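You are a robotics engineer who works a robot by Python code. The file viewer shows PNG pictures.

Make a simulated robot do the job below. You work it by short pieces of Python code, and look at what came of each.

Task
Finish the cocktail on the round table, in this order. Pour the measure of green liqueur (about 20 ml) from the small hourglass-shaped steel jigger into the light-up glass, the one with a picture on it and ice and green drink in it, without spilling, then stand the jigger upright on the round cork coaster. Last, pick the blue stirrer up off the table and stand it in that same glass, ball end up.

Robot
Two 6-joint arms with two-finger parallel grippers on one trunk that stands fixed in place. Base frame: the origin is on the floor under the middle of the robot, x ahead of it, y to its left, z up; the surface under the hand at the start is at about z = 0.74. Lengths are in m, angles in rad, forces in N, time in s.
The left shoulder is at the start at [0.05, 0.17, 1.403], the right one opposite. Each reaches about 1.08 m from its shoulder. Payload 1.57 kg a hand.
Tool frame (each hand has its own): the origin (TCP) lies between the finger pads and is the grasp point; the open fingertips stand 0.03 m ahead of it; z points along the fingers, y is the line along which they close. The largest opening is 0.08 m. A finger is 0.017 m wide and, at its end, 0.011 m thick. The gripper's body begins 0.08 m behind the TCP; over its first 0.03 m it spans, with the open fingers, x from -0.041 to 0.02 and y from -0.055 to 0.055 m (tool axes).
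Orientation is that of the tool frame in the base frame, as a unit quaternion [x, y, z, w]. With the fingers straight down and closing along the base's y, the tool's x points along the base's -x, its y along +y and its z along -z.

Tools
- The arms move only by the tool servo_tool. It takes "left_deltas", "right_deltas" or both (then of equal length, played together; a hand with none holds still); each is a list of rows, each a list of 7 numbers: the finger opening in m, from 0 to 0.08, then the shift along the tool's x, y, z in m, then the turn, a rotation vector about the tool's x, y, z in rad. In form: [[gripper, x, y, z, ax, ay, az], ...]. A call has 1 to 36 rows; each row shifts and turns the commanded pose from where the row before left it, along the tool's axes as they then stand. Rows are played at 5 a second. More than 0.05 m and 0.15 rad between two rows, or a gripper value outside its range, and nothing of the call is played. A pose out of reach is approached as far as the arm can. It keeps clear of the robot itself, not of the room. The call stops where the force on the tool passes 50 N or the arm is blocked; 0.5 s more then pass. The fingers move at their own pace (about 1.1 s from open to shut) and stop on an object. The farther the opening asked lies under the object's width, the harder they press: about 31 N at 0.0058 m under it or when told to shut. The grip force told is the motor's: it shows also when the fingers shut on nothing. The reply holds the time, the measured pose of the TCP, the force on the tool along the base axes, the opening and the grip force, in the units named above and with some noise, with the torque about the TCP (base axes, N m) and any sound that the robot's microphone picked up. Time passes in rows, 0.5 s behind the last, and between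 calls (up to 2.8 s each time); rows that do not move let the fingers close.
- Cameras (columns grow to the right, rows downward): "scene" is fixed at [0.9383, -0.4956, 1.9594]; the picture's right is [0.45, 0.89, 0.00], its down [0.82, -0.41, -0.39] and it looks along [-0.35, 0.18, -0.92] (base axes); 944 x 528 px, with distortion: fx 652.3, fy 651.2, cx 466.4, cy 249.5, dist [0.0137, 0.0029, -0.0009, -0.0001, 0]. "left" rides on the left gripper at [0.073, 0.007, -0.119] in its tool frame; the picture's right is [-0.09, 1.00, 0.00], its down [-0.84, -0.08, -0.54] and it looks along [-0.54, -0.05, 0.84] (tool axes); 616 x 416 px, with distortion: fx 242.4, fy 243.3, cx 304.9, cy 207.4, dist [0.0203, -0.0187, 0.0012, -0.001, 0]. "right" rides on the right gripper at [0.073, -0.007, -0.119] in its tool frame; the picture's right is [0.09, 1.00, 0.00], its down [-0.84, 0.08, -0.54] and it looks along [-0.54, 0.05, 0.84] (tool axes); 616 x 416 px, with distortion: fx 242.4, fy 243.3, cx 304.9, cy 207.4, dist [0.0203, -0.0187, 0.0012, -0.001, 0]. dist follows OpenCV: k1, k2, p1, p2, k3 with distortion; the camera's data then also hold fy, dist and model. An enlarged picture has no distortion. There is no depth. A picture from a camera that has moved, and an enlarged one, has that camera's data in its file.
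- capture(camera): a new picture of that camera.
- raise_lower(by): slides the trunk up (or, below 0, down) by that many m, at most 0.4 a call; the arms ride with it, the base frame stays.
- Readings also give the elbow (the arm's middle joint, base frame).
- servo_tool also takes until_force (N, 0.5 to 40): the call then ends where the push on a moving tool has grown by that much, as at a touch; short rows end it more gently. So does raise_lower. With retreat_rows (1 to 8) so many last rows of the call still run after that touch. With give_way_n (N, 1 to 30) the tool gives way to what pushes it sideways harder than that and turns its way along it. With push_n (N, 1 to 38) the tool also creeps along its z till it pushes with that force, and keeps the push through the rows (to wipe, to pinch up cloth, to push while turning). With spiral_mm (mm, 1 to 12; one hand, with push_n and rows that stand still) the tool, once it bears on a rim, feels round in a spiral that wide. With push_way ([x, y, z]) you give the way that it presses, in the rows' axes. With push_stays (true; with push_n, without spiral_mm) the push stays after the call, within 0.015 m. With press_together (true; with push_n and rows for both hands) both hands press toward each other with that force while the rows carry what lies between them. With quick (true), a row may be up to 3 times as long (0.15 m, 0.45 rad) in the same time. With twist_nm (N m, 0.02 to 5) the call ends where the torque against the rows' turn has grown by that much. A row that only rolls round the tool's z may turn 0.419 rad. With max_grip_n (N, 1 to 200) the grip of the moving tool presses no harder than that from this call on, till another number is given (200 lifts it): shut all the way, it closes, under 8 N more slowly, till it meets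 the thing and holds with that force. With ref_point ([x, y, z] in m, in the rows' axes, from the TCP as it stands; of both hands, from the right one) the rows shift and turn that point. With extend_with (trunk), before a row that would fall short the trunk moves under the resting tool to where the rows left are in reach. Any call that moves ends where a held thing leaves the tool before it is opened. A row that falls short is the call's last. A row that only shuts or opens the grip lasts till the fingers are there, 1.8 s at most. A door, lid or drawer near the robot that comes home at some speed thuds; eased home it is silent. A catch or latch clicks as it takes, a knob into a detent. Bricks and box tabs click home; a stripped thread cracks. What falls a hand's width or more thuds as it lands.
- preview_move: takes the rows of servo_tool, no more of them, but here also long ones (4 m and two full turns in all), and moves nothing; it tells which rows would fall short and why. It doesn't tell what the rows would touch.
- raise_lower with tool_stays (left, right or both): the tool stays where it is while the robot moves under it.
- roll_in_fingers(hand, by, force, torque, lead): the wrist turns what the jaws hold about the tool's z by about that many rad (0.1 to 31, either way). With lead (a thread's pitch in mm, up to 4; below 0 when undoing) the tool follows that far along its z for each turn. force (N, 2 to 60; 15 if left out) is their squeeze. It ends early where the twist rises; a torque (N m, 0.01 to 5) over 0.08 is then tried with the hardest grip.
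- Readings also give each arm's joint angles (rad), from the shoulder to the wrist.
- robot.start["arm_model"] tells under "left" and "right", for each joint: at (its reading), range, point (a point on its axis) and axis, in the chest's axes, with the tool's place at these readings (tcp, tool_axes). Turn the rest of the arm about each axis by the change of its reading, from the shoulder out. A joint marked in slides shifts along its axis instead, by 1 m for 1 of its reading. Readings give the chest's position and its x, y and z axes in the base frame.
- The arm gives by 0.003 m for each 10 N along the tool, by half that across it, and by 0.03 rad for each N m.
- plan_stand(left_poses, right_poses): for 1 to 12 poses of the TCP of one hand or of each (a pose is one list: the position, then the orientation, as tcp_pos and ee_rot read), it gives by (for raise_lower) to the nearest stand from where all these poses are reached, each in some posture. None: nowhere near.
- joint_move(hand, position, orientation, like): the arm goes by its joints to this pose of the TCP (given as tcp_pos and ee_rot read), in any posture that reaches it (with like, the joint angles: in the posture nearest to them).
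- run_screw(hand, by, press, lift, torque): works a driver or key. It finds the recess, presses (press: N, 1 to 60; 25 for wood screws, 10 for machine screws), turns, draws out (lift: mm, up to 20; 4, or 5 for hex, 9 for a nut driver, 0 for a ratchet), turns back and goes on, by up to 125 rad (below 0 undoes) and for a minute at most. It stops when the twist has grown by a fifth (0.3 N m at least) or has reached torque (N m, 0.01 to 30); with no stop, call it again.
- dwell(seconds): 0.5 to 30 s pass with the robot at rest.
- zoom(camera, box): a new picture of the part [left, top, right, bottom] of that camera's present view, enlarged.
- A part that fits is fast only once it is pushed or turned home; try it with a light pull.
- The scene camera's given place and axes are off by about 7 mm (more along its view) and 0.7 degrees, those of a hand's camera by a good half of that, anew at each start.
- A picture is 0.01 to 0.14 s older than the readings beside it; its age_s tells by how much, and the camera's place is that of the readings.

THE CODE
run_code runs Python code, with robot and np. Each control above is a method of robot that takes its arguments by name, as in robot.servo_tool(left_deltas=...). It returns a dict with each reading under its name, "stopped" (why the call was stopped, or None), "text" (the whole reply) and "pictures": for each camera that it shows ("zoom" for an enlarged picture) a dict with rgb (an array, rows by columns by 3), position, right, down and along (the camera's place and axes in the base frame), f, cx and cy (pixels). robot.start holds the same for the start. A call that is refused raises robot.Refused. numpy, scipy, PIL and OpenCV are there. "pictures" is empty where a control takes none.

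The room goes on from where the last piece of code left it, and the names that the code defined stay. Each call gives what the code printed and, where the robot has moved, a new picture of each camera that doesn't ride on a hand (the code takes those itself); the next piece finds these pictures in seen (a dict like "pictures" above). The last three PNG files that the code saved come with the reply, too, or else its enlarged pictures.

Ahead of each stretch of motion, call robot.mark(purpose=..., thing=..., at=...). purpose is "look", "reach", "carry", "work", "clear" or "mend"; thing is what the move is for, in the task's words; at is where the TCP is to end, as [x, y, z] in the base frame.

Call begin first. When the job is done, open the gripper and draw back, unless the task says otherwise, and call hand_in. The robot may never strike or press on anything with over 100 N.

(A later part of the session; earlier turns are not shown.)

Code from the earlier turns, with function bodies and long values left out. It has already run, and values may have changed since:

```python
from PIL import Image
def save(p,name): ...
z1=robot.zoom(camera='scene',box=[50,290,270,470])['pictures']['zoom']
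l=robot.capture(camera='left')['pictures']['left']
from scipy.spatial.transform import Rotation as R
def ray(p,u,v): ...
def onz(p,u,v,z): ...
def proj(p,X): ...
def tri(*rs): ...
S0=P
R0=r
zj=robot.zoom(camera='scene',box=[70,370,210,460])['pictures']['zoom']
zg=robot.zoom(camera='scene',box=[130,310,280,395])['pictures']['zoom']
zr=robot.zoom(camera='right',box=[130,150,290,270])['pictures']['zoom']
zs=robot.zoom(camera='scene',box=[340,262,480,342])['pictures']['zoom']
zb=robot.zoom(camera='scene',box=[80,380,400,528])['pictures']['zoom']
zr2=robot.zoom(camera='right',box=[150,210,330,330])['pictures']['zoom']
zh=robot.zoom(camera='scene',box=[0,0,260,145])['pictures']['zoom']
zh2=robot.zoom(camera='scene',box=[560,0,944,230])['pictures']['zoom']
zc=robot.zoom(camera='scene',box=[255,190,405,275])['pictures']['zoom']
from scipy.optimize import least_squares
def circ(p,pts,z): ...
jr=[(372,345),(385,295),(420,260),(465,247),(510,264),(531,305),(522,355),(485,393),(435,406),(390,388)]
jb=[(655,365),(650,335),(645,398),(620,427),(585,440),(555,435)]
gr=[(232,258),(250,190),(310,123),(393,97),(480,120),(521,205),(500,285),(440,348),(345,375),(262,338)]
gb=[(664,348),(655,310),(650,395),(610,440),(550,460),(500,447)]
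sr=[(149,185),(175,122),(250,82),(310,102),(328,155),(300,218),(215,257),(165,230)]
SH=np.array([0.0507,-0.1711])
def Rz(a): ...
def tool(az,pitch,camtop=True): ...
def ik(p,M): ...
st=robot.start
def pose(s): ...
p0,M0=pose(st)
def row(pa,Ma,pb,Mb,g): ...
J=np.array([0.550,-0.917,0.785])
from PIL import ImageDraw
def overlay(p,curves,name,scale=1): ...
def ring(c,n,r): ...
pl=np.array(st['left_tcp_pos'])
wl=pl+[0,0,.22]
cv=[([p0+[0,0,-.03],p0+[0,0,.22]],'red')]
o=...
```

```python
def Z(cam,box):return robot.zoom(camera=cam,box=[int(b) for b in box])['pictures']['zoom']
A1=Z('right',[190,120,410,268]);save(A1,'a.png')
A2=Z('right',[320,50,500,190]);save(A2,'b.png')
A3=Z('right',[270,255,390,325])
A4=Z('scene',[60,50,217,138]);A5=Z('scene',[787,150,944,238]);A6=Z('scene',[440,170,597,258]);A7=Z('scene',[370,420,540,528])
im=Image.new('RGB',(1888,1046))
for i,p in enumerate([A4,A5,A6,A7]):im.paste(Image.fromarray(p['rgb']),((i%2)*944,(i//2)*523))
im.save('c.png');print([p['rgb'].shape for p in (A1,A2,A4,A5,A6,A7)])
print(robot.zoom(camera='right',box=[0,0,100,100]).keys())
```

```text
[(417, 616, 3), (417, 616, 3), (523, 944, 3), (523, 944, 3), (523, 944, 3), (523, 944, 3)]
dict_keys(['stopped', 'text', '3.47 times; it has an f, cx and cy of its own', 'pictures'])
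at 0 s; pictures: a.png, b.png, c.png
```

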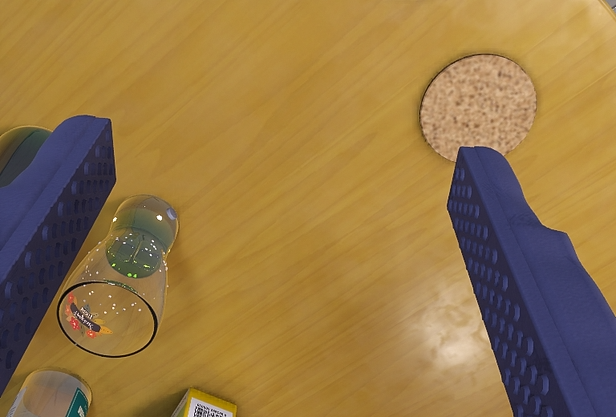

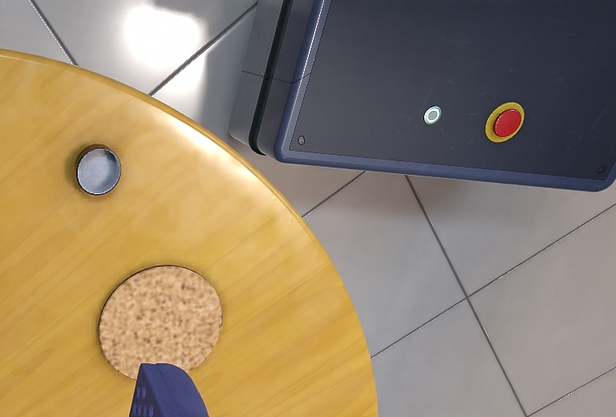

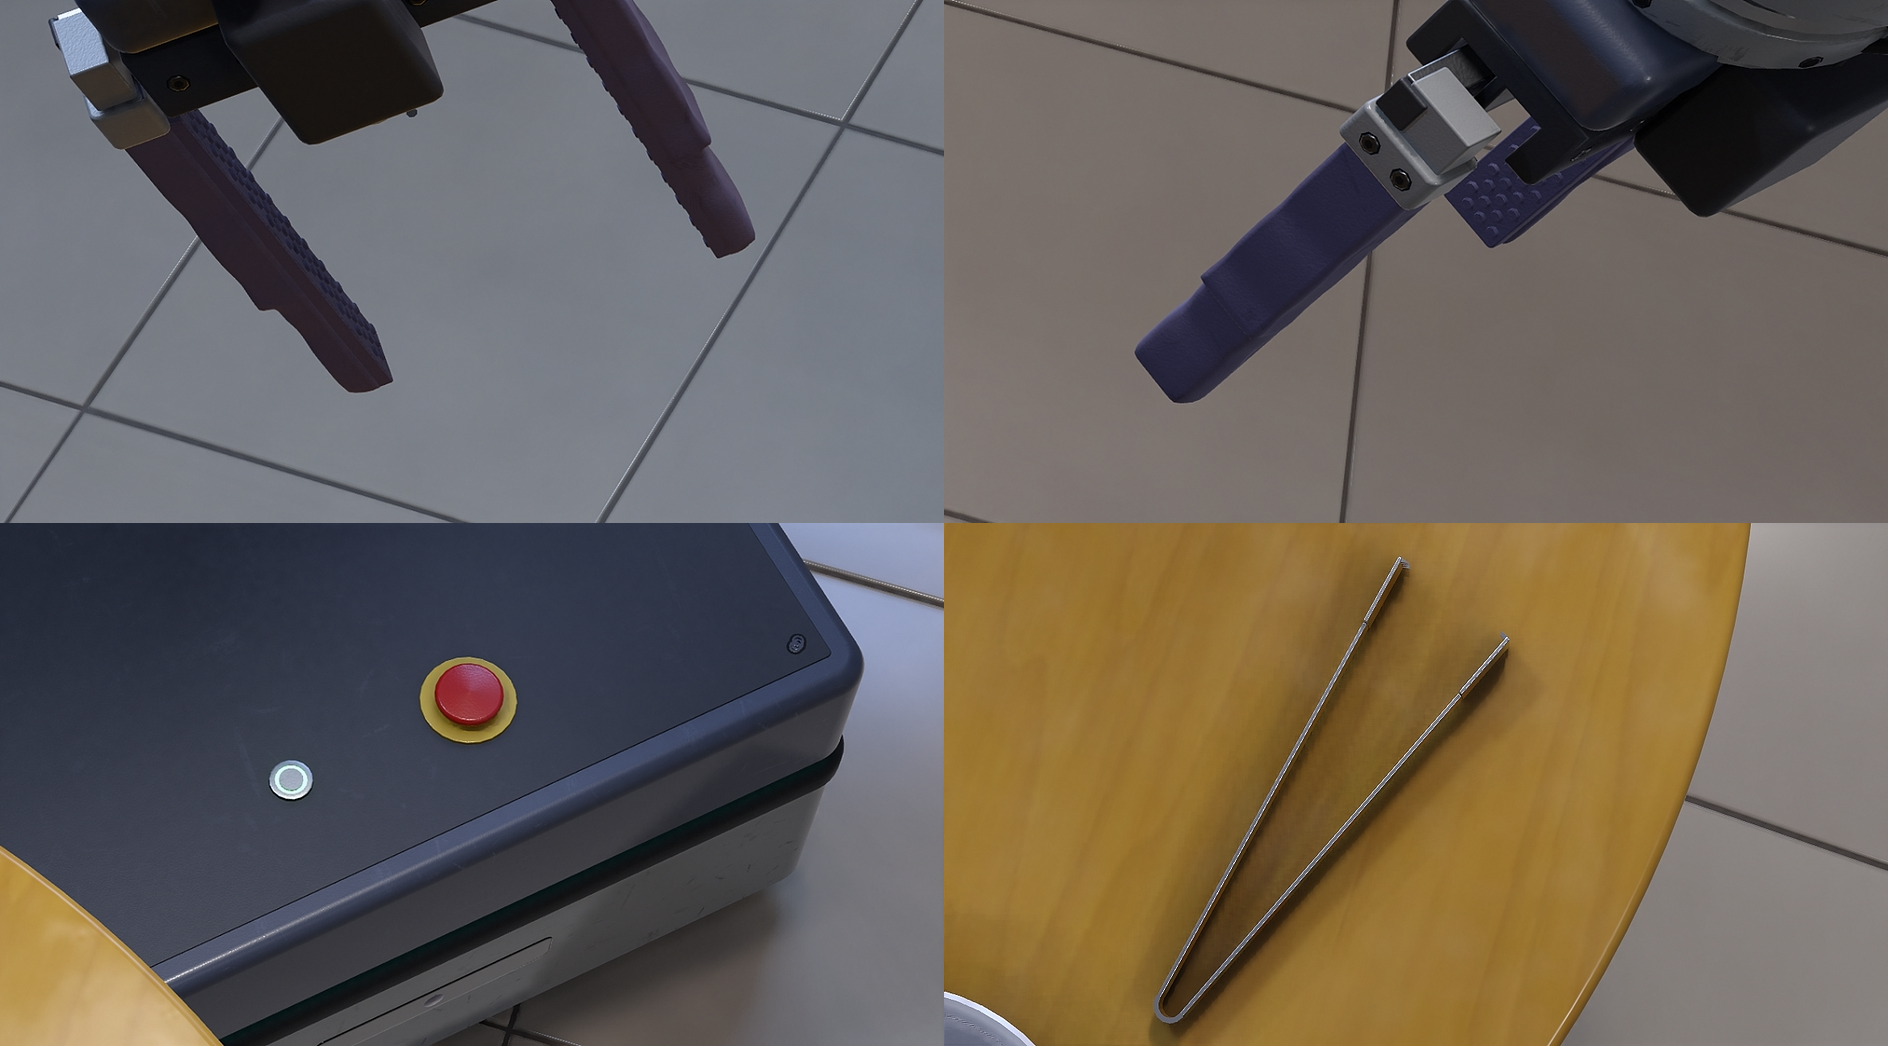

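```python
def corr(p,dl):
    q=dict(p);C=np.c_[p['right'],p['down'],p['along']]
    U,_,Vt=np.linalg.svd(C);C=U@Vt
    q['position']=np.array(p['position'])+C@dl[:3];C=C@R.from_rotvec(dl[3:]).as_matrix()
    q['right'],q['down'],q['along']=C.T;return q
Ml=R.from_quat(st['left_ee_rot']).as_matrix()
FO=[] # cam, pic, uv, p, M, gap, sx, sy
for uv,sx,sy in [((392,380),-1,-1),((376,327),1,-1),((717,257),-1,1)]:FO.append(('s',A4,uv,p0,M0,.08,sx,sy))
for uv,sx,sy in [((548,247),-1,1),((501,197),1,1)]:FO.append(('s',A5,uv,pl,Ml,.08,sx,sy))
for uv,sx,sy in [((111,119),1,-1),((116,180),-1,-1),((460,147),1,1),((447,206),-1,1)]:FO.append(('h',A1,uv,p0,M0,.08,sx,sy))
PO=[('green','s',A6,(290,255)),('green','h',A2,(432,115)),('yel','s',A6,(468,177)),('yel','h',A2,(504.5,122)),('scr','s',A6,(796,122)),('scr','h',A2,(602,170)),
    ('cb','s',zb,(686,335)),('cb','h',zr2,(426,188))]
CO=[('grim','s',zg,gr),('grim','h',zr,[(308,285),(320,256),(358,243),(410,260),(434,297),(420,326),(378,338),(330,320)]),
 ('gbase','s',zg,gb),('jrim','s',zj,jr),('jbase','s',zj,jb),
 ('coast','s',zc,[(367,345),(400,260),(470,210),(530,198),(620,228),(671,320),(640,410),(570,464),(500,478),(410,440)]),
 ('coast','h',A1,[(421,115),(432,80),(460,59),(487,54),(520,66),(537,100),(528,132),(432,147)]),
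 ('cap','s',zc,[(132,132),(148,96),(184,83),(220,97),(232,122),(216,157),(180,170),(146,160)]),
 ('cap','h',A2,[(77,172),(84,155),(100,149),(115,155),(121,171),(114,188),(98,194),(83,188)]),
 ('rum','s',zb,[(417,480),(410,452),(392,430),(412,505)]),('rum','h',zr2,[(165,165),(178,149),(205,144),(232,153),(247,172)])]
C0=dict(grim=[.483,-.785,.888,.039],gbase=[.483,-.785,.74,.031],jrim=[.55,-.919,.835,.0227],jbase=[.55,-.919,.74,.02],coast=[.348,-.491,.745,.05],cap=[.229,-.564,.757,.016],rum=[.72,-.9,.743,.037])
def solve(verbose=True):
    pn=sorted({o[0] for o in PO});cn=sorted({o[0] for o in CO})
    x0=[0]*12+[.0085,.0005,.03,.74]
    for n in pn:x0+=list(tri(*[ray(o[2],*o[3]) for o in PO if o[0]==n])[0])
    for n in cn:x0+=list(C0[n])
    def un(x):
        return dict(s=x[:6],h=x[6:12]),x[12:16],{n:x[16+3*i:19+3*i] for i,n in enumerate(pn)},{n:x[16+3*len(pn)+4*i:20+3*len(pn)+4*i] for i,n in enumerate(cn)}
    sg=dict(s=0.0006,h=0.002)
    def res(x,lab=False):
        D,F,Pn,Cn=un(x);r=[];L=[]
        def add(n,v):r.extend(np.ravel(v));L.append((n,np.round(np.abs(v).max(),1)))
        add('prior',np.r_[D['s'][:3]/[.007,.007,.012],D['s'][3:]/.01,D['h'][:3]/.004,D['h'][3:]/.006,(F-[.0085,.0005,.03,.74])/[.001,.001,.0015,.008]])
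        def ang(q,uv,X):
            return (proj(q,X)[0]-uv)/q['f']
        for c,pic,uv,p,M,g,sx,sy in FO:
            add('F'+c,ang(corr(pic,D[c]),uv,p+M@[sx*F[0],sy*(g/2+F[1]),F[2]])/(sg[c]*1.7))
        for n,c,pic,uv in PO:add(n+c,ang(corr(pic,D[c]),uv,Pn[n])/sg[c])
        for n,c,pic,pts in CO:
            q=corr(pic,D[c]);k=Cn[n];Q=np.array([onz(q,u,v,k[2])[:2] for u,v in pts])
            add(n+c,(np.linalg.norm(Q-k[:2],axis=1)-k[3])/np.linalg.norm(k[:3]-q['position'])/sg[c]/1.6)
        for a in 'gj':
            add('ax'+a,(Cn[a+'rim'][:2]-Cn[a+'base'][:2])/.0003);add('z'+a,(Cn[a+'base'][2]-F[3]-.0005)/.001)
        add('zc',(Cn['coast'][2]-F[3]-.005)/.0015);add('zcb',(Pn['cb'][2]-F[3])/.002)
        return L if lab else np.array(r)
    f=least_squares(res,x0,loss='soft_l1',f_scale=2,x_scale=0.01)
    D,F,Pn,Cn=un(f.x);sd=un(np.sqrt(np.diag(np.linalg.inv(f.jac.T@f.jac))))
    if verbose:
        print(D,F,sd[1]);print(Pn)
        for n in cn:print(n,Cn[n],sd[3][n])
        print([(n,float(v)) for n,v in res(f.x,True)])
    return D,F,Pn,Cn
D,F,Pn,Cn=solve()
```

```text
{'s': array([ 0.0008, -0.0009,  0.0176,  0.0073,  0.0041, -0.0016]), 'h': array([ 0.007 ,  0.0005,  0.001 , -0.0015,  0.0012,  0.0054])} [0.008  0.0008 0.0297 0.7399] [0.0003 0.0004 0.0014 0.0033]
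{'cb': array([ 0.7175, -0.6789,  0.7398]), 'green': array([ 0.2057, -0.0499,  0.2633]), 'scr': array([0.2512, 0.2084, 0.2622]), 'yel': array([0.2058, 0.0488, 0.2616])}
cap [ 0.2272 -0.5501  0.7558  0.0161] [0.0018 0.0012 0.0034 0.0004]
coast [ 0.3418 -0.4786  0.7443  0.0497] [0.0017 0.0011 0.0032 0.0004]
gbase [ 0.4786 -0.7685  0.7407  0.0293] [0.0013 0.0013 0.0034 0.0008]
grim [ 0.4786 -0.7684  0.8905  0.0381] [0.0012 0.0012 0.0023 0.0003]
jbase [ 0.5437 -0.9     0.7404  0.0201] [0.0019 0.0022 0.0034 0.0012]
jrim [ 0.5437 -0.9     0.8332  0.0224] [0.0019 0.0022 0.0046 0.0004]
rum [ 0.7114 -0.8799  0.743   0.0367] [0.002  0.0023 0.004  0.0013]
[('prior', 1.8), ('Fs', 0.5), ('Fs', 0.6), ('Fs', 0.2), ('Fs', 0.6), ('Fs', 0.5), ('Fh', 0.2), ('Fh', 0.2), ('Fh', 0.0), ('Fh', 0.0), ('greens', 0.3), ('greenh', 0.5), ('yels', 0.0), ('yelh', 0.0), ('scrs', 0.2), ('scrh', 0.3), ('cbs', 0.0), ('cbh', 0.1), ('grims', 0.7), ('grimh', 0.7), ('gbases', 0.7), ('jrims', 0.5), ('jbases', 0.3), ('coasts', 0.6), ('coasth', 0.5), ('caps', 0.6), ('caph', 0.6), ('rums', 0.3), ('rumh', 0.3), ('axg', 0.2), ('zg', 0.3), ('axj', 0.1), ('zj', 0.0), ('zc', 0.4), ('zcb', 0.0)]
at 0 s; pictures: none, as the robot has not moved
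```

```python
cs=lambda p:corr(p,D['s']);ch=lambda p:corr(p,D['h'])
bot=circ(cs(zj),[(707,25),(680,62),(630,95),(570,107),(520,97)],.743)[0];shot=circ(cs(zj),sr,.796)[0]
print(bot,shot,[onz(cs(z1),233,88,z) for z in (1.02,1.03)])
cart=np.array([onz(cs(zb),*uv,.935)[:2] for uv in [(487,301),(604,299),(590,497),(468,499)]]);print(cart)
print('stir',onz(cs(zs),208,182,.746),onz(cs(zs),725,344,.748))
print('tongs',onz(cs(A7),456,37,.755),onz(cs(A7),563,114,.755))
tab=circ(cs(S0),[(525,390),(68,430),(320,188),(200,222),(110,305),(470,250),(487,524),(85,524)],.735)[0];print(tab)
G=Cn['grim'].copy();JG=Cn['jrim'].copy()
def sd_cyl(Q,c,r,z0,z1):
    a=np.linalg.norm(Q[:,:2]-c[:2],axis=1)-r;b=np.maximum(z0-Q[:,2],Q[:,2]-z1)
    return np.hypot(np.maximum(a,0),np.maximum(b,0))+np.minimum(np.maximum(a,b),0)
def sd_cart(Q):
    c=cart.mean(0);u=cart[1]-cart[0];v=cart[3]-cart[0];lu,lv=np.linalg.norm(u),np.linalg.norm(v)
    d=np.c_[np.abs((Q[:,:2]-c)@u/lu)-lu/2,np.abs((Q[:,:2]-c)@v/lv)-lv/2,Q[:,2]-.96]
    return np.linalg.norm(np.maximum(d,0),axis=1)+np.minimum(d.max(1),0)
OB=dict(glass=lambda Q:sd_cyl(Q,G,.040,.7,G[2]+.001),bottle=lambda Q:np.minimum(sd_cyl(Q,bot,.043,.7,.97),sd_cyl(Q,bot,.022,.7,1.03)),
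 shot=lambda Q:sd_cyl(Q,shot,.027,.7,.8),rum=lambda Q:sd_cyl(Q,Cn['rum'],.04,.7,1.02),carton=sd_cart,table=lambda Q:sd_cyl(Q,tab,tab[2],.70,.74))
def boxp(x,y,z,n=4):return np.array(np.meshgrid(np.linspace(*x,n),np.linspace(*y,n),np.linspace(*z,2*n))).reshape(3,-1).T
def body(p,M,g):
    B={}
    f=np.r_[boxp((-.009,.009),(g/2,g/2+.012),(0,.03)),boxp((-.011,.011),(g/2,g/2+.017),(-.11,0),5)]
    B['fing']=p+np.r_[f,f*[1,-1,1]]@M.T
    B['body']=p+np.r_[boxp((-.022,.022),(-.043,.043),(-.135,-.08)),boxp((-.05,0),(-.02,.02),(-.14,-.08))]@M.T
    B['cam']=p+boxp((.05,.1),(-.022,.022),(-.155,-.105))@M.T
    w=p-.22*M[:,2]
    B['wrist']=np.vstack([ring(p-d*M[:,2],M[:,2],.04) for d in np.linspace(.13,.25,8)])
    a=np.r_[w[:2]-SH,0];L=np.linalg.norm(a);a/=L
    B['arm']=np.vstack([ring(w-d*a,a,.045 if d<.12 else .06) for d in np.arange(0,L,.02)])
    return B
def clear(p,M,g,extra=None):
    B=body(p,M,g)
    if extra is not None:B['held']=p+extra@M.T
    return {o:min((round(float(fn(Q).min()),3),n) for n,Q in B.items()) for o,fn in OB.items()}
J=np.array([JG[0],JG[1],.784])
for pt in (20,25):
  for az in (-105,-109,-113):
    M=tool(az,pt);print(az,pt,ik(J-.008*M[:,2],M),clear(J-.008*M[:,2],M,.055))
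overlay(cs(zj),[(ring([*JG[:2],z],[0,0,1],r),c) for z,r,c in [(JG[2],JG[3],'red'),(.7404,.0201,'red'),(.784,.0135,'cyan')]],'a.png')
zj2=Z('scene',[112,405,182,455]);save(zj2,'b.png')
```

```text
[ 0.4258 -0.8629  0.0413] [ 0.4565 -0.9581  0.0261] [array([ 0.4212, -0.8675,  1.02  ]), array([ 0.4267, -0.8635,  1.03  ])]
[[ 0.6927 -0.7312]
 [ 0.7179 -0.6787]
 [ 0.801  -0.7166]
 [ 0.7756 -0.7692]]
stir [ 0.4602 -0.46    0.746 ] [ 0.5753 -0.3443  0.748 ]
tongs [ 0.7684 -0.4327  0.755 ] [ 0.8102 -0.41    0.755 ]
[ 0.572  -0.6462  0.4143]
-105 20 [ 0.7606  0.7571  0.862  -1.1779 -1.1045 -1.755 ] {'glass': (0.012, 'fing'), 'bottle': (0.036, 'fing'), 'shot': (0.035, 'fing'), 'rum': (0.072, 'fing'), 'carton': (0.062, 'wrist'), 'table': (0.027, 'body')}
-109 20 [ 0.7519  0.7705  0.862  -1.1914 -1.1773 -1.7225] {'glass': (0.02, 'fing'), 'bottle': (0.036, 'fing'), 'shot': (0.037, 'fing'), 'rum': (0.068, 'fing'), 'carton': (0.047, 'wrist'), 'table': (0.027, 'body')}
-113 20 [ 0.7448  0.7843  0.862  -1.202  -1.2489 -1.6925] {'glass': (0.027, 'fing'), 'bottle': (0.037, 'fing'), 'shot': (0.039, 'fing'), 'rum': (0.062, 'fing'), 'carton': (0.032, 'wrist'), 'table': (0.027, 'body')}
-105 25 [ 0.7694  0.7607  0.8804 -1.0806 -1.1146 -1.8017] {'glass': (0.012, 'fing'), 'bottle': (0.036, 'fing'), 'shot': (0.035, 'fing'), 'rum': (0.072, 'fing'), 'carton': (0.061, 'wrist'), 'table': (0.027, 'fing')}
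-109 25 [ 0.7609  0.7736  0.8804 -1.0969 -1.184  -1.7619] {'glass': (0.02, 'fing'), 'bottle': (0.036, 'fing'), 'shot': (0.037, 'fing'), 'rum': (0.068, 'fing'), 'carton': (0.047, 'wrist'), 'table': (0.027, 'fing')}
-113 25 [ 0.7539  0.7869  0.8804 -1.1097 -1.2526 -1.725 ] {'glass': (0.027, 'fing'), 'bottle': (0.037, 'fing'), 'shot': (0.039, 'fing'), 'rum': (0.062, 'fing'), 'carton': (0.032, 'wrist'), 'table': (0.027, 'fing')}
at 0 s; pictures: a.png, b.png
```

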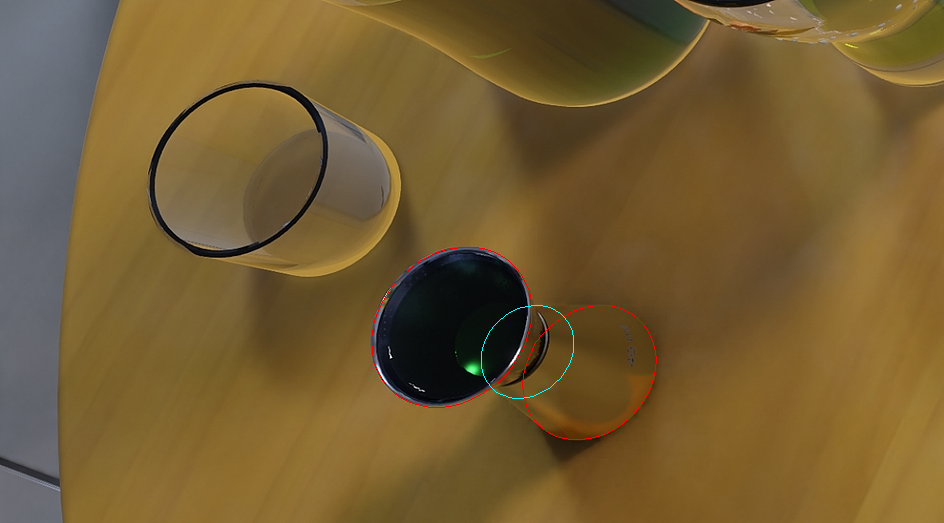

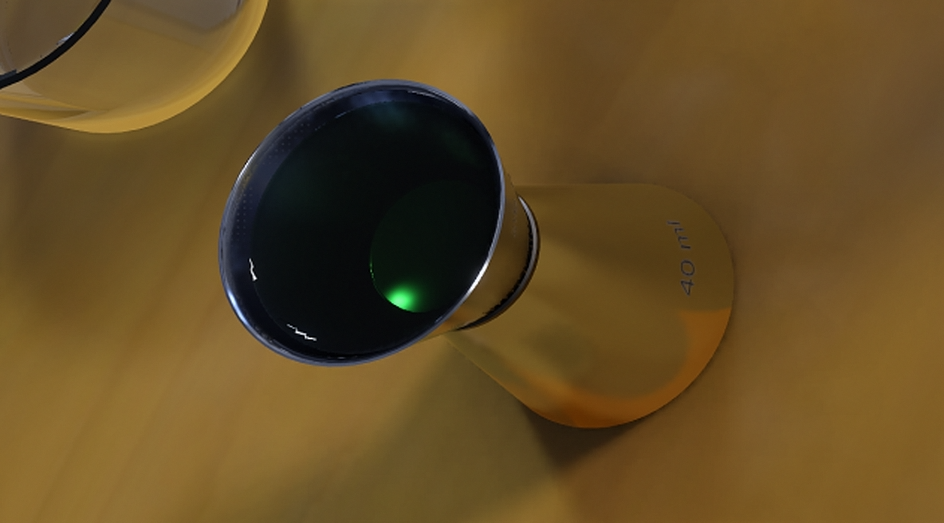

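```python
T0=np.array([[0,0,1.],[0,1,0],[-1,0,0]])
def fk(q):
    az=-q[0];M=Rz(az)@R.from_euler('XYX',[q[3],-q[4],q[5]]).as_matrix()@T0
    w=np.array([SH[0]+q[1]*np.cos(az),SH[1]+q[1]*np.sin(az),q[2]]);return w+.22*M[:,2],M
def ease(n):
    t=np.arange(1,n+1)/n;return t*t*(3-2*t)
def mkrows(p,M,path):
    rows=[]
    for pb,Mb,g in path:rows.append(row(p,M,pb,Mb,g));p,M=pb,Mb
    return rows
def minclear(path,extra=None):
    C=[clear(p,M,g,extra) for p,M,g in path];return {o:min(c[o]+(i,) for i,c in enumerate(C)) for o in OB}
def show(s):
    print({k:s[k] for k in s if k.startswith('right') or k in('stopped','time','chest position') or k not in st})
Mg=tool(-112,15);hg=np.r_[Mg[:2,2],0];hg/=np.linalg.norm(hg)
W=np.array([JG[0],JG[1],.799]);pg=W-.014*Mg[:,2];ppre=pg-.062*hg
qa=ik(p0,M0);qb=ik(ppre,Mg);Hg=qb[2];qb[2]=qa[2];print(qa,qb,Hg)
path=[(*fk(qa+(qb-qa)*s),.08-.025*s) for s in ease(16)]
rows=mkrows(p0,M0,path);print(np.linalg.norm(np.array(rows)[:,1:4],axis=1).max(),np.linalg.norm(np.array(rows)[:,4:],axis=1).max())
pv=robot.preview_move(right_deltas=rows)['text'];print(pv)
print(minclear([(ppre+[0,0,h],Mg,.055) for h in np.arange(0,.4,.01)]))
if 'every row' in pv:
    robot.mark(purpose='reach',thing='jigger',at=list(map(float,pg)))
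    s=robot.servo_tool(right_deltas=rows);show(s)
    print(pose(s)[0]-path[-1][0],R.from_matrix(pose(s)[1].T@Mg).as_rotvec())
    if s['stopped'] is None and np.linalg.norm(pose(s)[0]-path[-1][0])<.01:
        s=robot.raise_lower(by=-0.39);show(s)
        H1=robot.capture(camera='right');print(H1.keys());H1=H1['pictures']['right'];save(H1,'a.png')
```

```text
[ 1.2512  0.4913  1.4015  0.0019 -1.5702 -1.2492] [ 0.6553  0.7578  1.4015 -1.2995 -1.309  -1.6427] 0.8595636565539899
0.047362946294800805 0.16080027277108835
every row is in reach
{'glass': (0.025, 'fing', 0), 'bottle': (0.057, 'fing', 0), 'shot': (0.105, 'fing', 0), 'rum': (0.064, 'fing', 0), 'carton': (0.033, 'body', 0), 'table': (0.035, 'body', 0)}
Traceback (most recent call last):
  File "code12", line 25, in <module>
    s=robot.servo_tool(right_deltas=rows);show(s)
Refused: row 7 steps farther than a row can; nothing moved
at 0 s; pictures: scene
```

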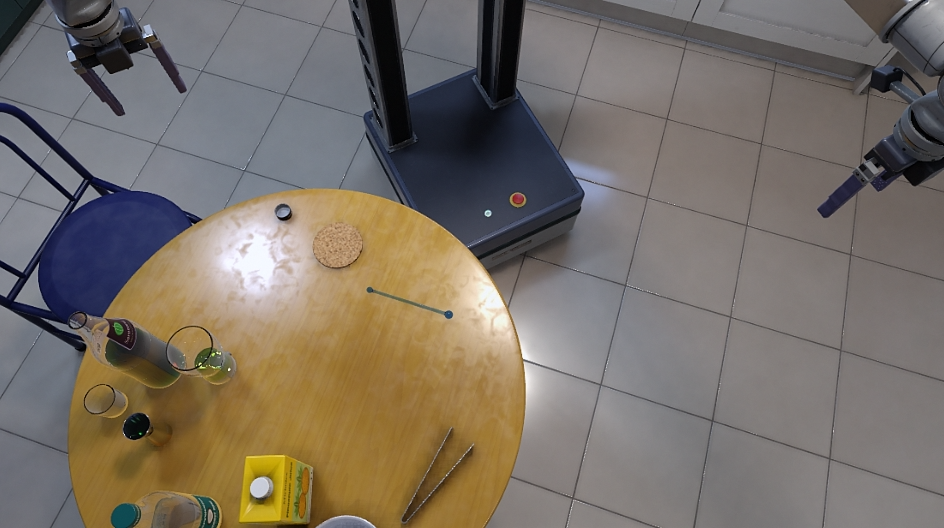

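```python
path=[(*fk(qa+(qb-qa)*s),.08-.025*s) for s in ease(18)]
rows=mkrows(p0,M0,path)
robot.mark(purpose='reach',thing='jigger',at=list(map(float,pg)))
s=robot.servo_tool(right_deltas=rows);show(s);s1=s
print(pose(s)[0]-path[-1][0],R.from_matrix(pose(s)[1].T@Mg).as_rotvec())
if s['stopped'] is None and np.linalg.norm(pose(s)[0]-path[-1][0])<.01:
    s=robot.raise_lower(by=-0.39);show(s)
    H1=robot.capture(camera='right');print(H1.keys());H1=H1['pictures']['right'];save(H1,'a.png')
```

```text
{'stopped': None, 'time': 5.3, 'right_tcp_pos': [0.5723, -0.8272, 1.3445], 'right_ee_rot': [-0.446, 0.657, -0.341, -0.504], 'right_force': [-0.4, -0.6, -0.1], 'right_wrist_torque': [-0.01, -0.01, -0.03], 'right_finger_gap': 0.0543, 'right_finger_force': 0.0, 'right_joint angles': [0.654, 0.0, 0.187, 0.169, -1.299, -1.307, -1.644], 'right_elbow': [0.5691, -0.5682, 1.401], "right joints allow a turn about the tool's z of": [4.538, -1.222], 'chest position': [0.0014, -0.0008, 1.4009]}
[ 0.0003  0.0027 -0.0001] [-0.0043  0.0013  0.0027]
{'stopped': None, 'time': 10.1, 'right_tcp_pos': [0.5709, -0.8287, 0.9549], 'right_ee_rot': [-0.446, 0.657, -0.341, -0.504], 'right_force': [-0.2, -0.1, 1.4], 'right_wrist_torque': [-0.02, 0.03, 0.01], 'right_finger_gap': 0.0543, 'right_finger_force': 0.1, 'right_joint angles': [0.654, 0.0, 0.187, 0.169, -1.3, -1.306, -1.644], 'right_elbow': [0.5715, -0.5717, 1.0104], 'chest position': [0.0015, -0.001, 1.0124]}
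dict_keys(['stopped', 'text', 'taken', 'pictures'])
at 10 s; pictures: scene, a.png
```

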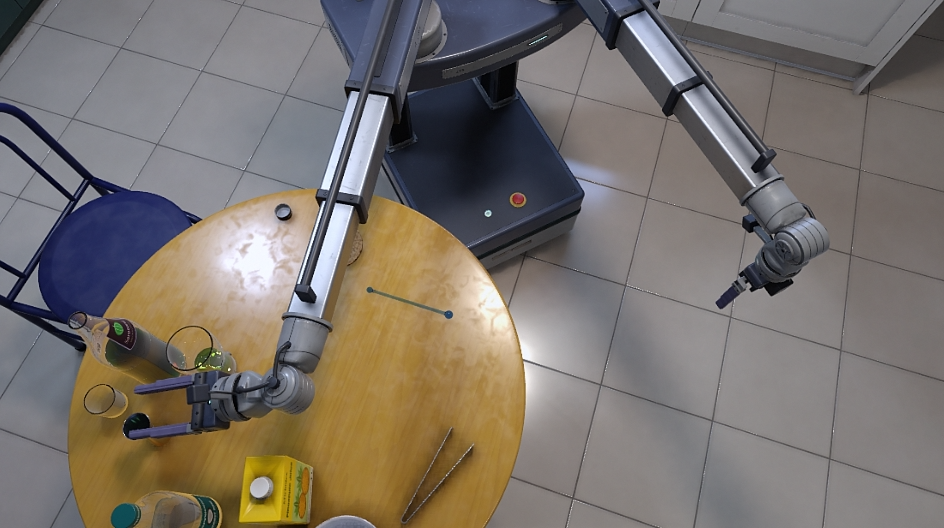

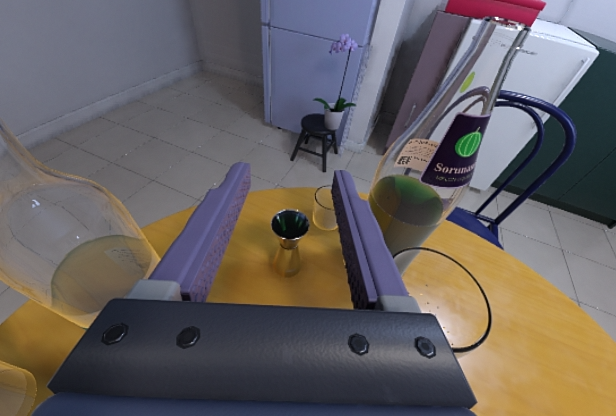

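```python
s2=s;p2,M2=pose(s2)
B1=Z('right',[230,198,350,280]);B2=Z('right',[360,235,545,360]);B3=Z('scene',[110,335,330,457])
def up(p,name,k=2):
    im=Image.fromarray(p['rgb']);im.resize((im.width*k,im.height*k),Image.LANCZOS).save(name)
overlay(ch(B1),[(ring([*JG[:2],z],[0,0,1],r),c) for z,r,c in [(JG[2],JG[3],'red'),(.7404,.0201,'red'),(.799,.0135,'cyan')]],'a.png',2)
overlay(ch(B2),[(ring(G[:3],[0,0,1],G[3]),'red')],'b.png',2)
cv=[([p2+M2@[sx*F[0],sy*(.0543/2+F[1]),F[2]]],'red') for sx in(-1,1) for sy in(-1,1)]+[([p2,p2-.22*M2[:,2]],'yellow'),(ring(p2-.22*M2[:,2],[0,0,1],.04),'cyan')]
overlay(cs(B3),cv,'c.png',2)
print(B1['position'],B2['position'],H1['position'],p2+M2@[.073,-.007,-.119])
```

```text
[ 0.6138 -0.742   1.0545] [ 0.6138 -0.742   1.0545] [ 0.6138 -0.742   1.0545] [ 0.613  -0.7422  1.0563]
at 10 s; pictures: a.png, b.png, c.png
```

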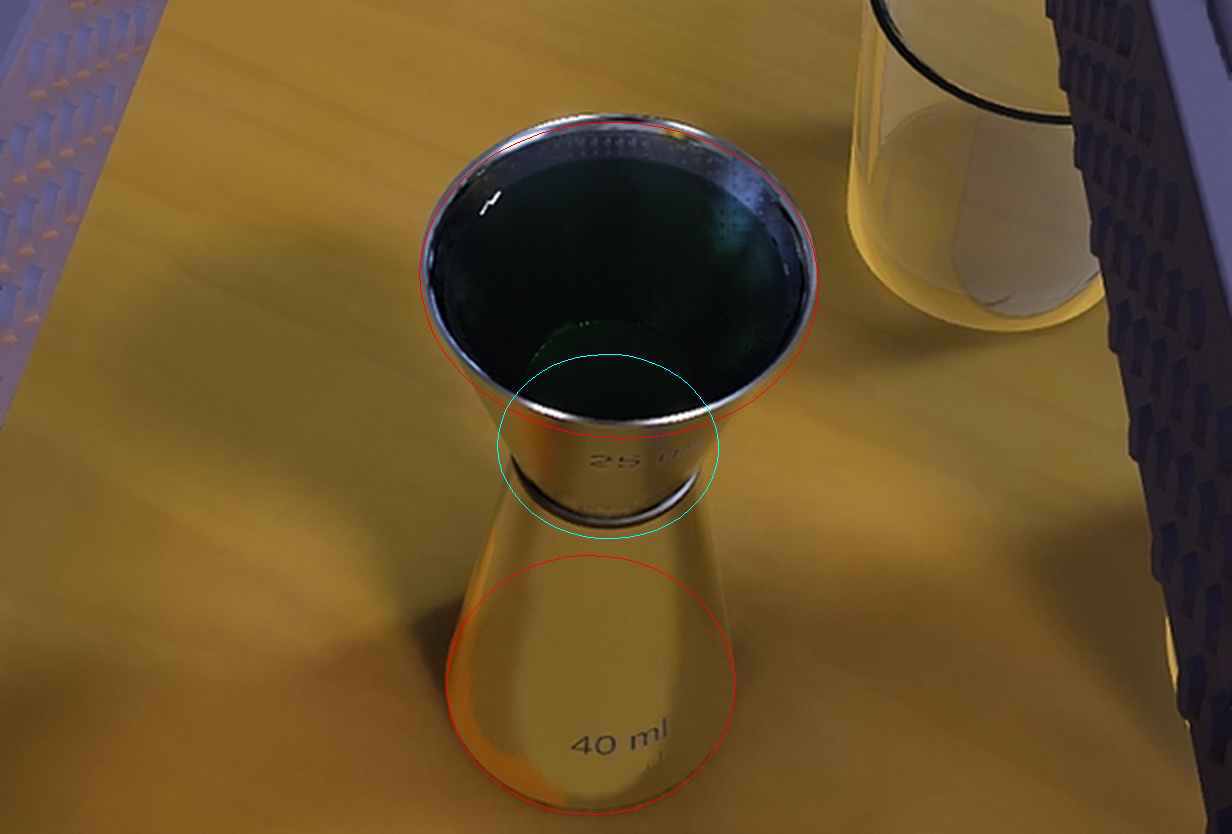

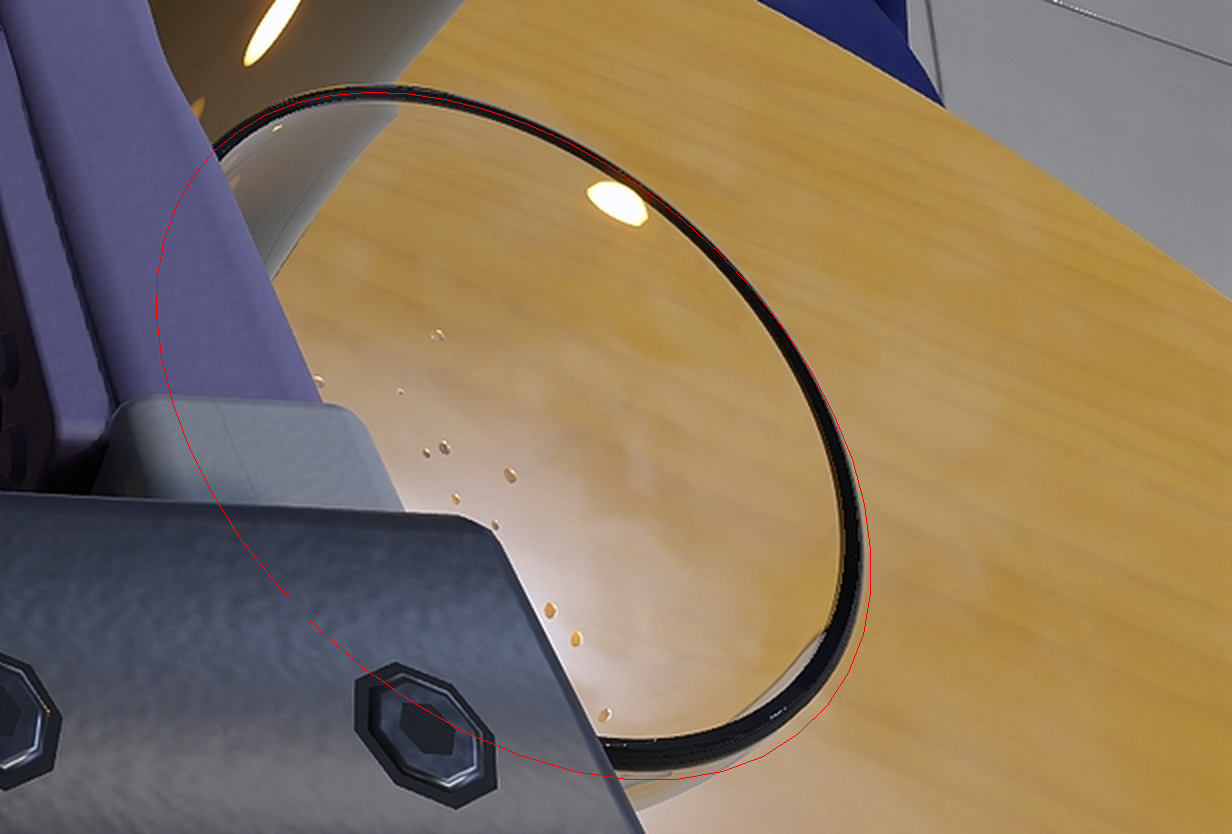

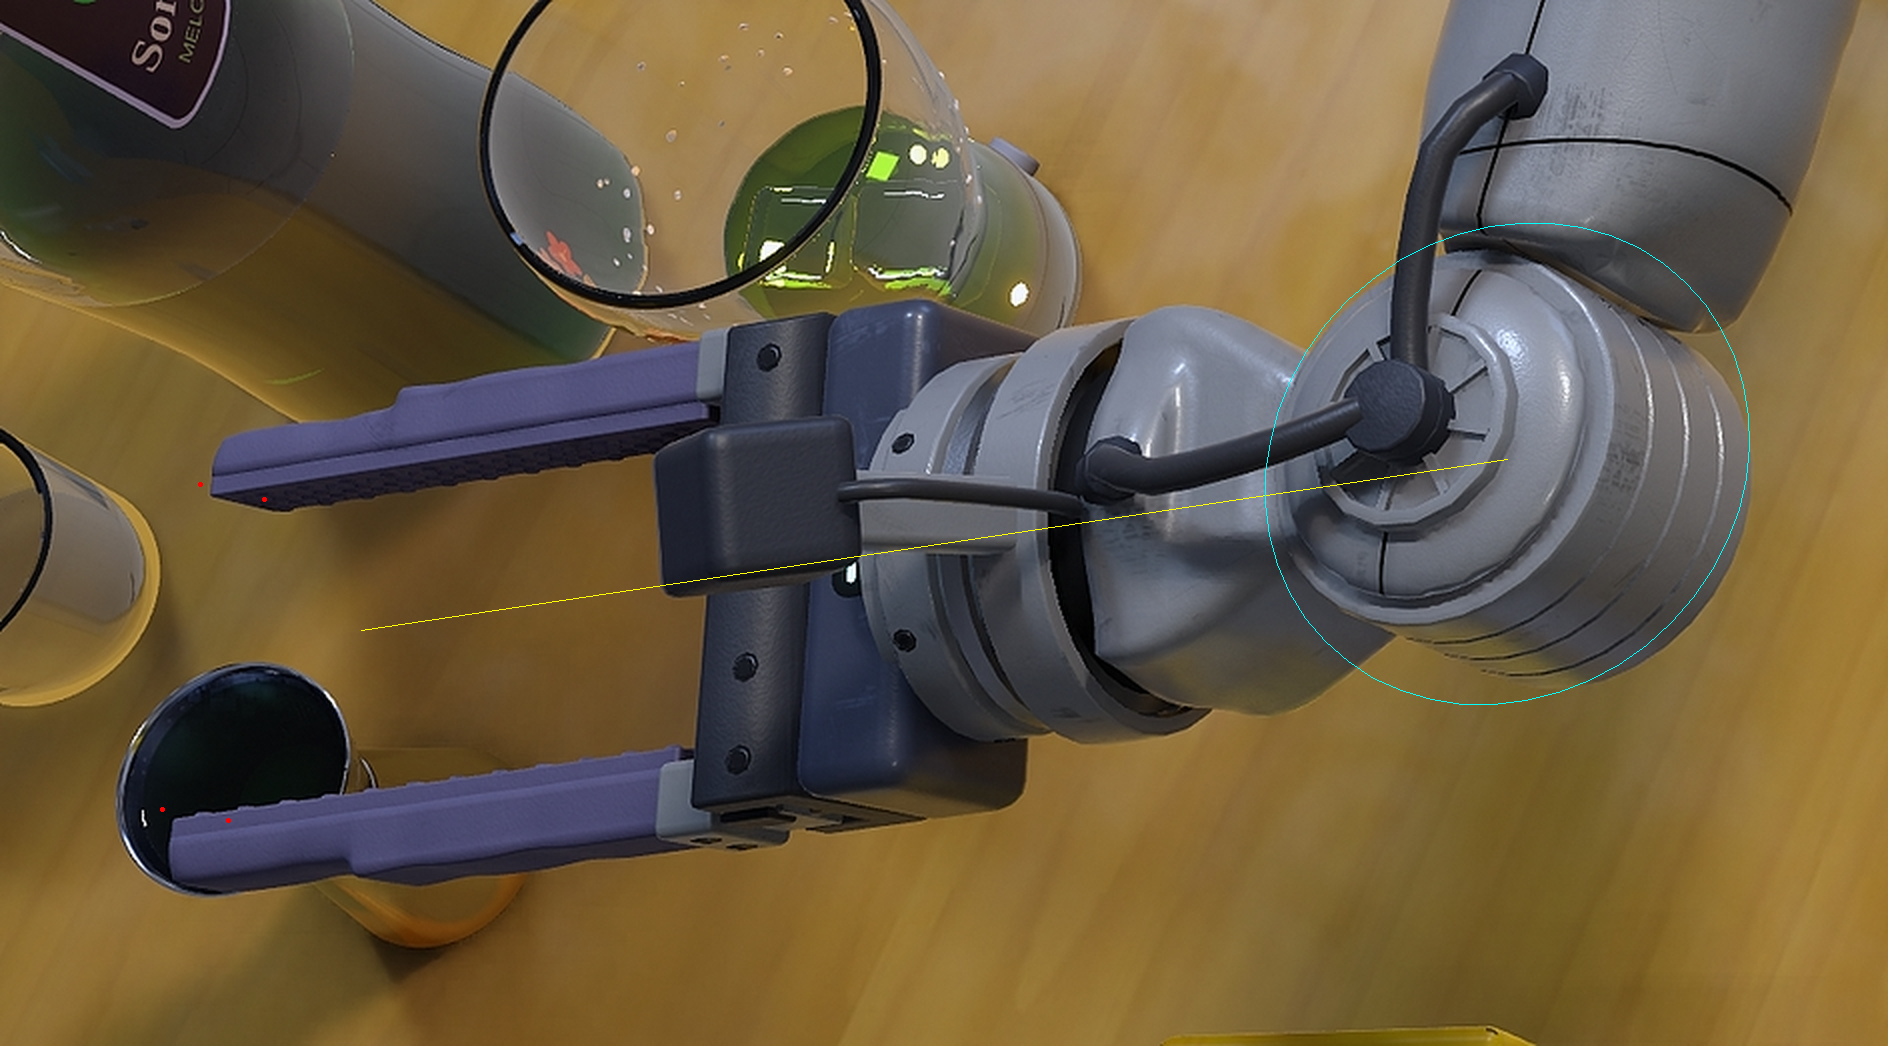

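```python
h2=lambda L:[((u+.5)/2-.5,(v+.5)/2-.5) for u,v in L]
p2m=np.array([0.5718,-0.8280,0.9543])
for uv,sx,sy in [((211,495),1,1),((274,511),-1,1),((174,820),1,-1)]:FO.append(('s',B3,h2([uv])[0],p2m,M2,.0543,sx,sy))
CO+= [('jrim','h',B1,h2([(420,270),(445,195),(520,135),(610,113),(710,133),(790,195),(817,270),(785,352),(710,410),(620,428),(520,405),(447,342)])),
      ('jbase','h',B1,h2([(447,685),(465,748),(520,795),(590,812),(660,797),(715,750),(735,685)])),
      ('grim','h',B2,h2([(215,148),(290,97),(380,85),(500,108),(620,165),(740,275),(820,390),(861,540),(835,670),(760,745),(640,771)])),
      ('jw','h',B1,h2([(511,458),(525,492),(560,518),(605,527),(650,518),(685,495),(700,465)])),
      ('jw','s',zj2,[(521,196),(535,220),(539,245),(528,282),(500,312),(465,329)])]
C0['jw']=[.5437,-.9,.8,.012]
D,F,Pn,Cn=solve()
G=Cn['grim'].copy();JG=Cn['jrim'].copy()
for z in (.826,.828,.830): print(circ(ch(B1),h2([(450,235),(490,190),(550,165),(612,157),(690,172),(750,205),(790,250)]),z))
```

```text
{'s': array([-0.0021, -0.002 ,  0.0173,  0.0064,  0.0065, -0.0012]), 'h': array([ 0.0072,  0.0007,  0.    , -0.0017,  0.0009,  0.0053])} [0.008  0.0009 0.0295 0.7404] [0.0002 0.0003 0.0007 0.0018]
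{'cb': array([ 0.7173, -0.679 ,  0.7405]), 'green': array([ 0.2059, -0.0481,  0.2607]), 'scr': array([0.2516, 0.2108, 0.2596]), 'yel': array([0.2059, 0.0508, 0.259 ])}
cap [ 0.2271 -0.5497  0.7554  0.0161] [0.0013 0.0008 0.0023 0.0004]
coast [ 0.342  -0.4784  0.7446  0.0497] [0.0012 0.0009 0.0019 0.0004]
gbase [ 0.4784 -0.7686  0.7411  0.0293] [0.0007 0.0009 0.002  0.0007]
grim [ 0.4785 -0.7685  0.8911  0.0381] [0.0006 0.0008 0.0011 0.0003]
jbase [ 0.5438 -0.8994  0.741   0.02  ] [0.0006 0.0013 0.0019 0.0006]
jrim [ 0.5438 -0.8994  0.8352  0.0221] [0.0006 0.0013 0.0016 0.0002]
jw [ 0.5443 -0.8985  0.8006  0.0117] [0.0012 0.0023 0.0041 0.0007]
rum [ 0.711  -0.8798  0.7442  0.0367] [0.0014 0.0018 0.0028 0.0013]
[('prior', 1.8), ('Fs', 0.4), ('Fs', 0.6), ('Fs', 0.3), ('Fs', 0.7), ('Fs', 0.4), ('Fh', 0.1), ('Fh', 0.2), ('Fh', 0.5), ('Fh', 0.4), ('Fs', 0.8), ('Fs', 0.9), ('Fs', 0.5), ('greens', 0.3), ('greenh', 0.4), ('yels', 0.1), ('yelh', 0.1), ('scrs', 0.3), ('scrh', 0.4), ('cbs', 0.0), ('cbh', 0.1), ('grims', 0.9), ('grimh', 0.7), ('gbases', 0.5), ('jrims', 0.7), ('jbases', 0.4), ('coasts', 0.6), ('coasth', 0.6), ('caps', 0.6), ('caph', 0.6), ('rums', 0.3), ('rumh', 0.3), ('jrimh', 0.7), ('jbaseh', 0.3), ('grimh', 0.8), ('jwh', 0.3), ('jws', 0.3), ('axg', 0.1), ('zg', 0.2), ('axj', 0.1), ('zj', 0.1), ('zc', 0.6), ('zcb', 0.1)]
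(array([ 0.5434, -0.9009,  0.0218]), np.float64(0.0003092777487667883))
(array([ 0.5439, -0.8995,  0.0216]), np.float64(0.0003065724968115864))
(array([ 0.5445, -0.898 ,  0.0214]), np.float64(0.00030386724486512404))
at 10 s; pictures: none, as the robot has not moved
```

```python
W=np.array([JG[0],JG[1],.797]);pg=W-.014*Mg[:,2]
robot.mark(purpose='reach',thing='jigger',at=list(map(float,pg)))
s=robot.raise_lower(by=-0.154);show(s);s3=s
H2=robot.capture(camera='right')['pictures']['right'];save(H2,'a.png')
B4=Z('right',[200,120,390,260]);
overlay(ch(B4),[(ring([*JG[:2],z],[0,0,1],r),c) for z,r,c in [(JG[2],JG[3],'red'),(.7405,.020,'red'),(.80,.0117,'cyan')]],'b.png',2)
```

```text
{'stopped': None, 'time': 12.4, 'right_tcp_pos': [0.5715, -0.8275, 0.8], 'right_ee_rot': [-0.446, 0.657, -0.341, -0.504], 'right_force': [0.3, -0.1, 0.3], 'right_wrist_torque': [0.01, 0.01, 0.0], 'right_finger_gap': 0.0543, 'right_finger_force': 0.0, 'right_joint angles': [0.654, 0.0, 0.187, 0.169, -1.299, -1.306, -1.646], 'right_elbow': [0.5707, -0.5701, 0.8562], 'chest position': [0.0, -0.0002, 0.8578]}
at 12 s; pictures: scene, a.png, b.png
```

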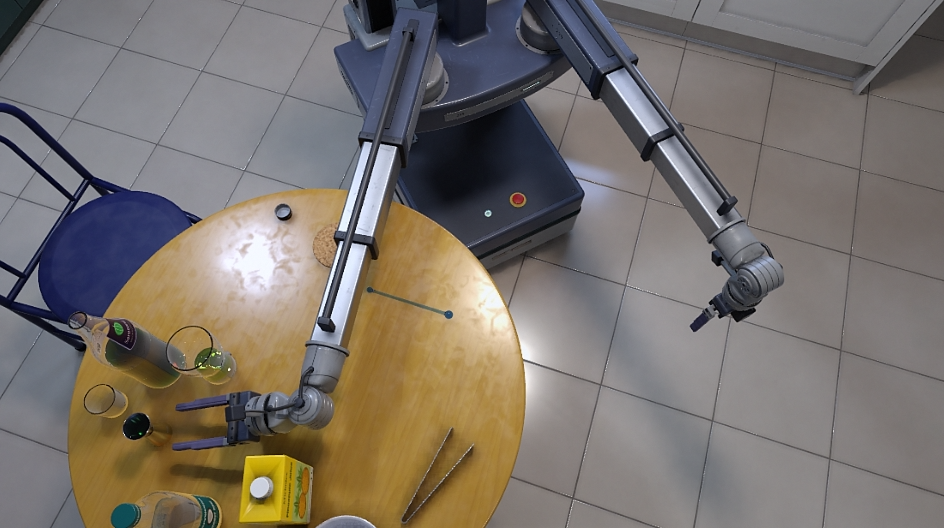

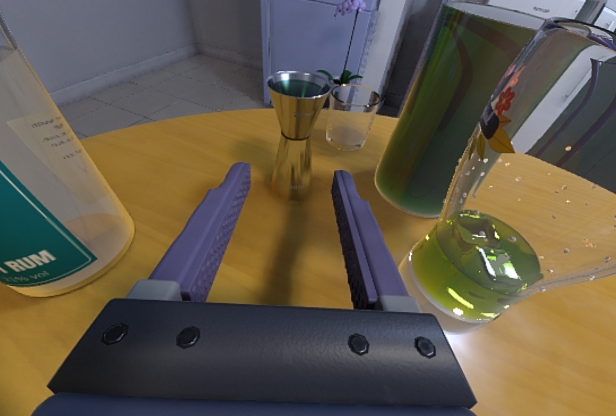

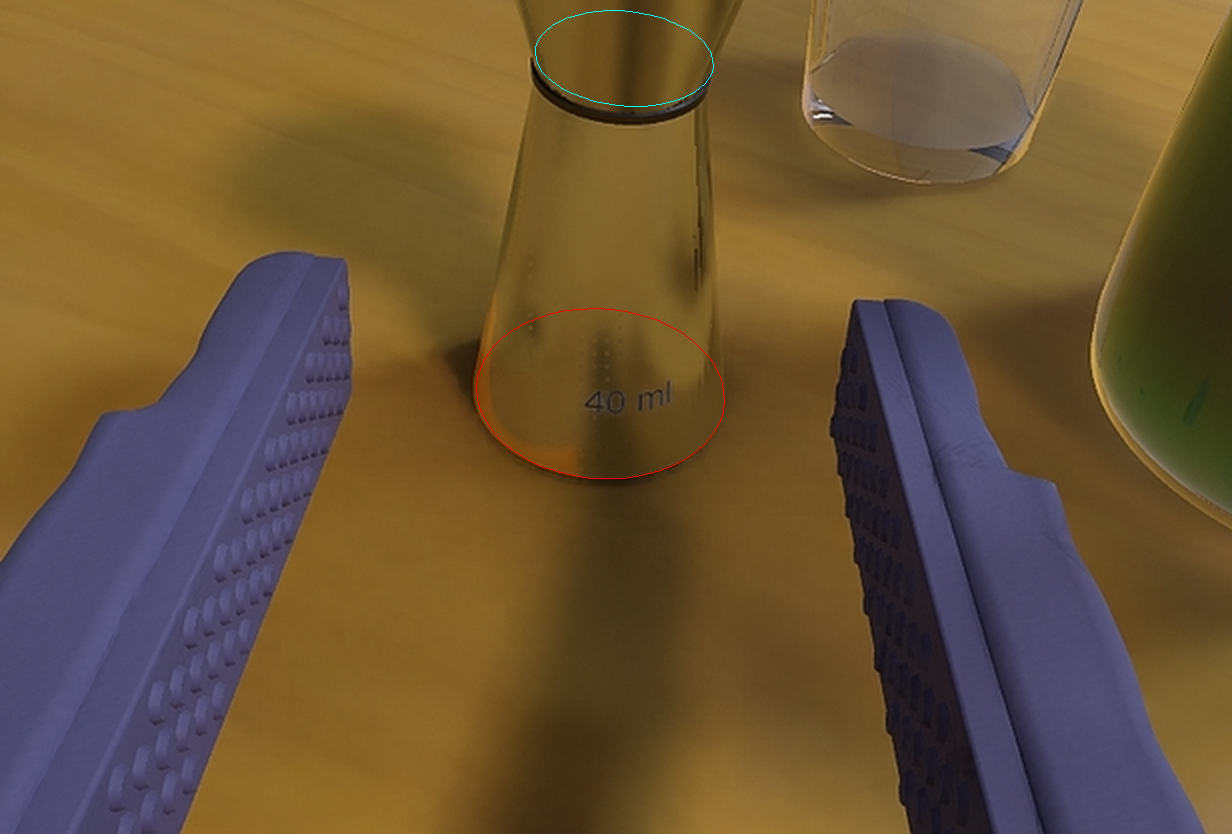

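```python
B5=Z('right',[235,60,365,148]);B6=Z('right',[385,195,585,340])
overlay(ch(B5),[(ring([*JG[:2],z],[0,0,1],r),c) for z,r,c in [(JG[2],JG[3],'red'),(.798,.0117,'cyan')]],'a.png',2)
overlay(ch(B6),[(ring([*G[:2],z],[0,0,1],r),c) for z,r,c in [(.7405,.030,'red'),(.76,.028,'cyan'),(.785,.026,'yellow')]],'b.png',2)
print(B5['position'],pose(s3)[0]+pose(s3)[1]@[.073,-.007,-.119])
def fkj(s):
    j=s['right_joint angles'];return fk([j[0],.4+j[2]+j[3],(s['chest position'][2]+s['right_elbow'][2])/2,j[4],j[5],j[6]])
print(fkj(s3),pose(s3),ppre,Mg)
```

```text
[ 0.6136 -0.7414  0.9009] [ 0.6136 -0.741   0.9014]
(array([ 0.572 , -0.8284,  0.8   ]), array([[-0.0938, -0.929 , -0.3579],
       [-0.2415,  0.37  , -0.8971],
       [ 0.9658,  0.0023, -0.2591]])) (array([ 0.5715, -0.8275,  0.8   ]), array([[-0.0949, -0.929 , -0.3578],
       [-0.2421,  0.3701, -0.8969],
       [ 0.9656,  0.0015, -0.26  ]])) [ 0.572  -0.8299  0.8026] [[-0.097  -0.9272 -0.3618]
 [-0.24    0.3746 -0.8956]
 [ 0.9659  0.     -0.2588]]
at 12 s; pictures: a.png, b.png
```

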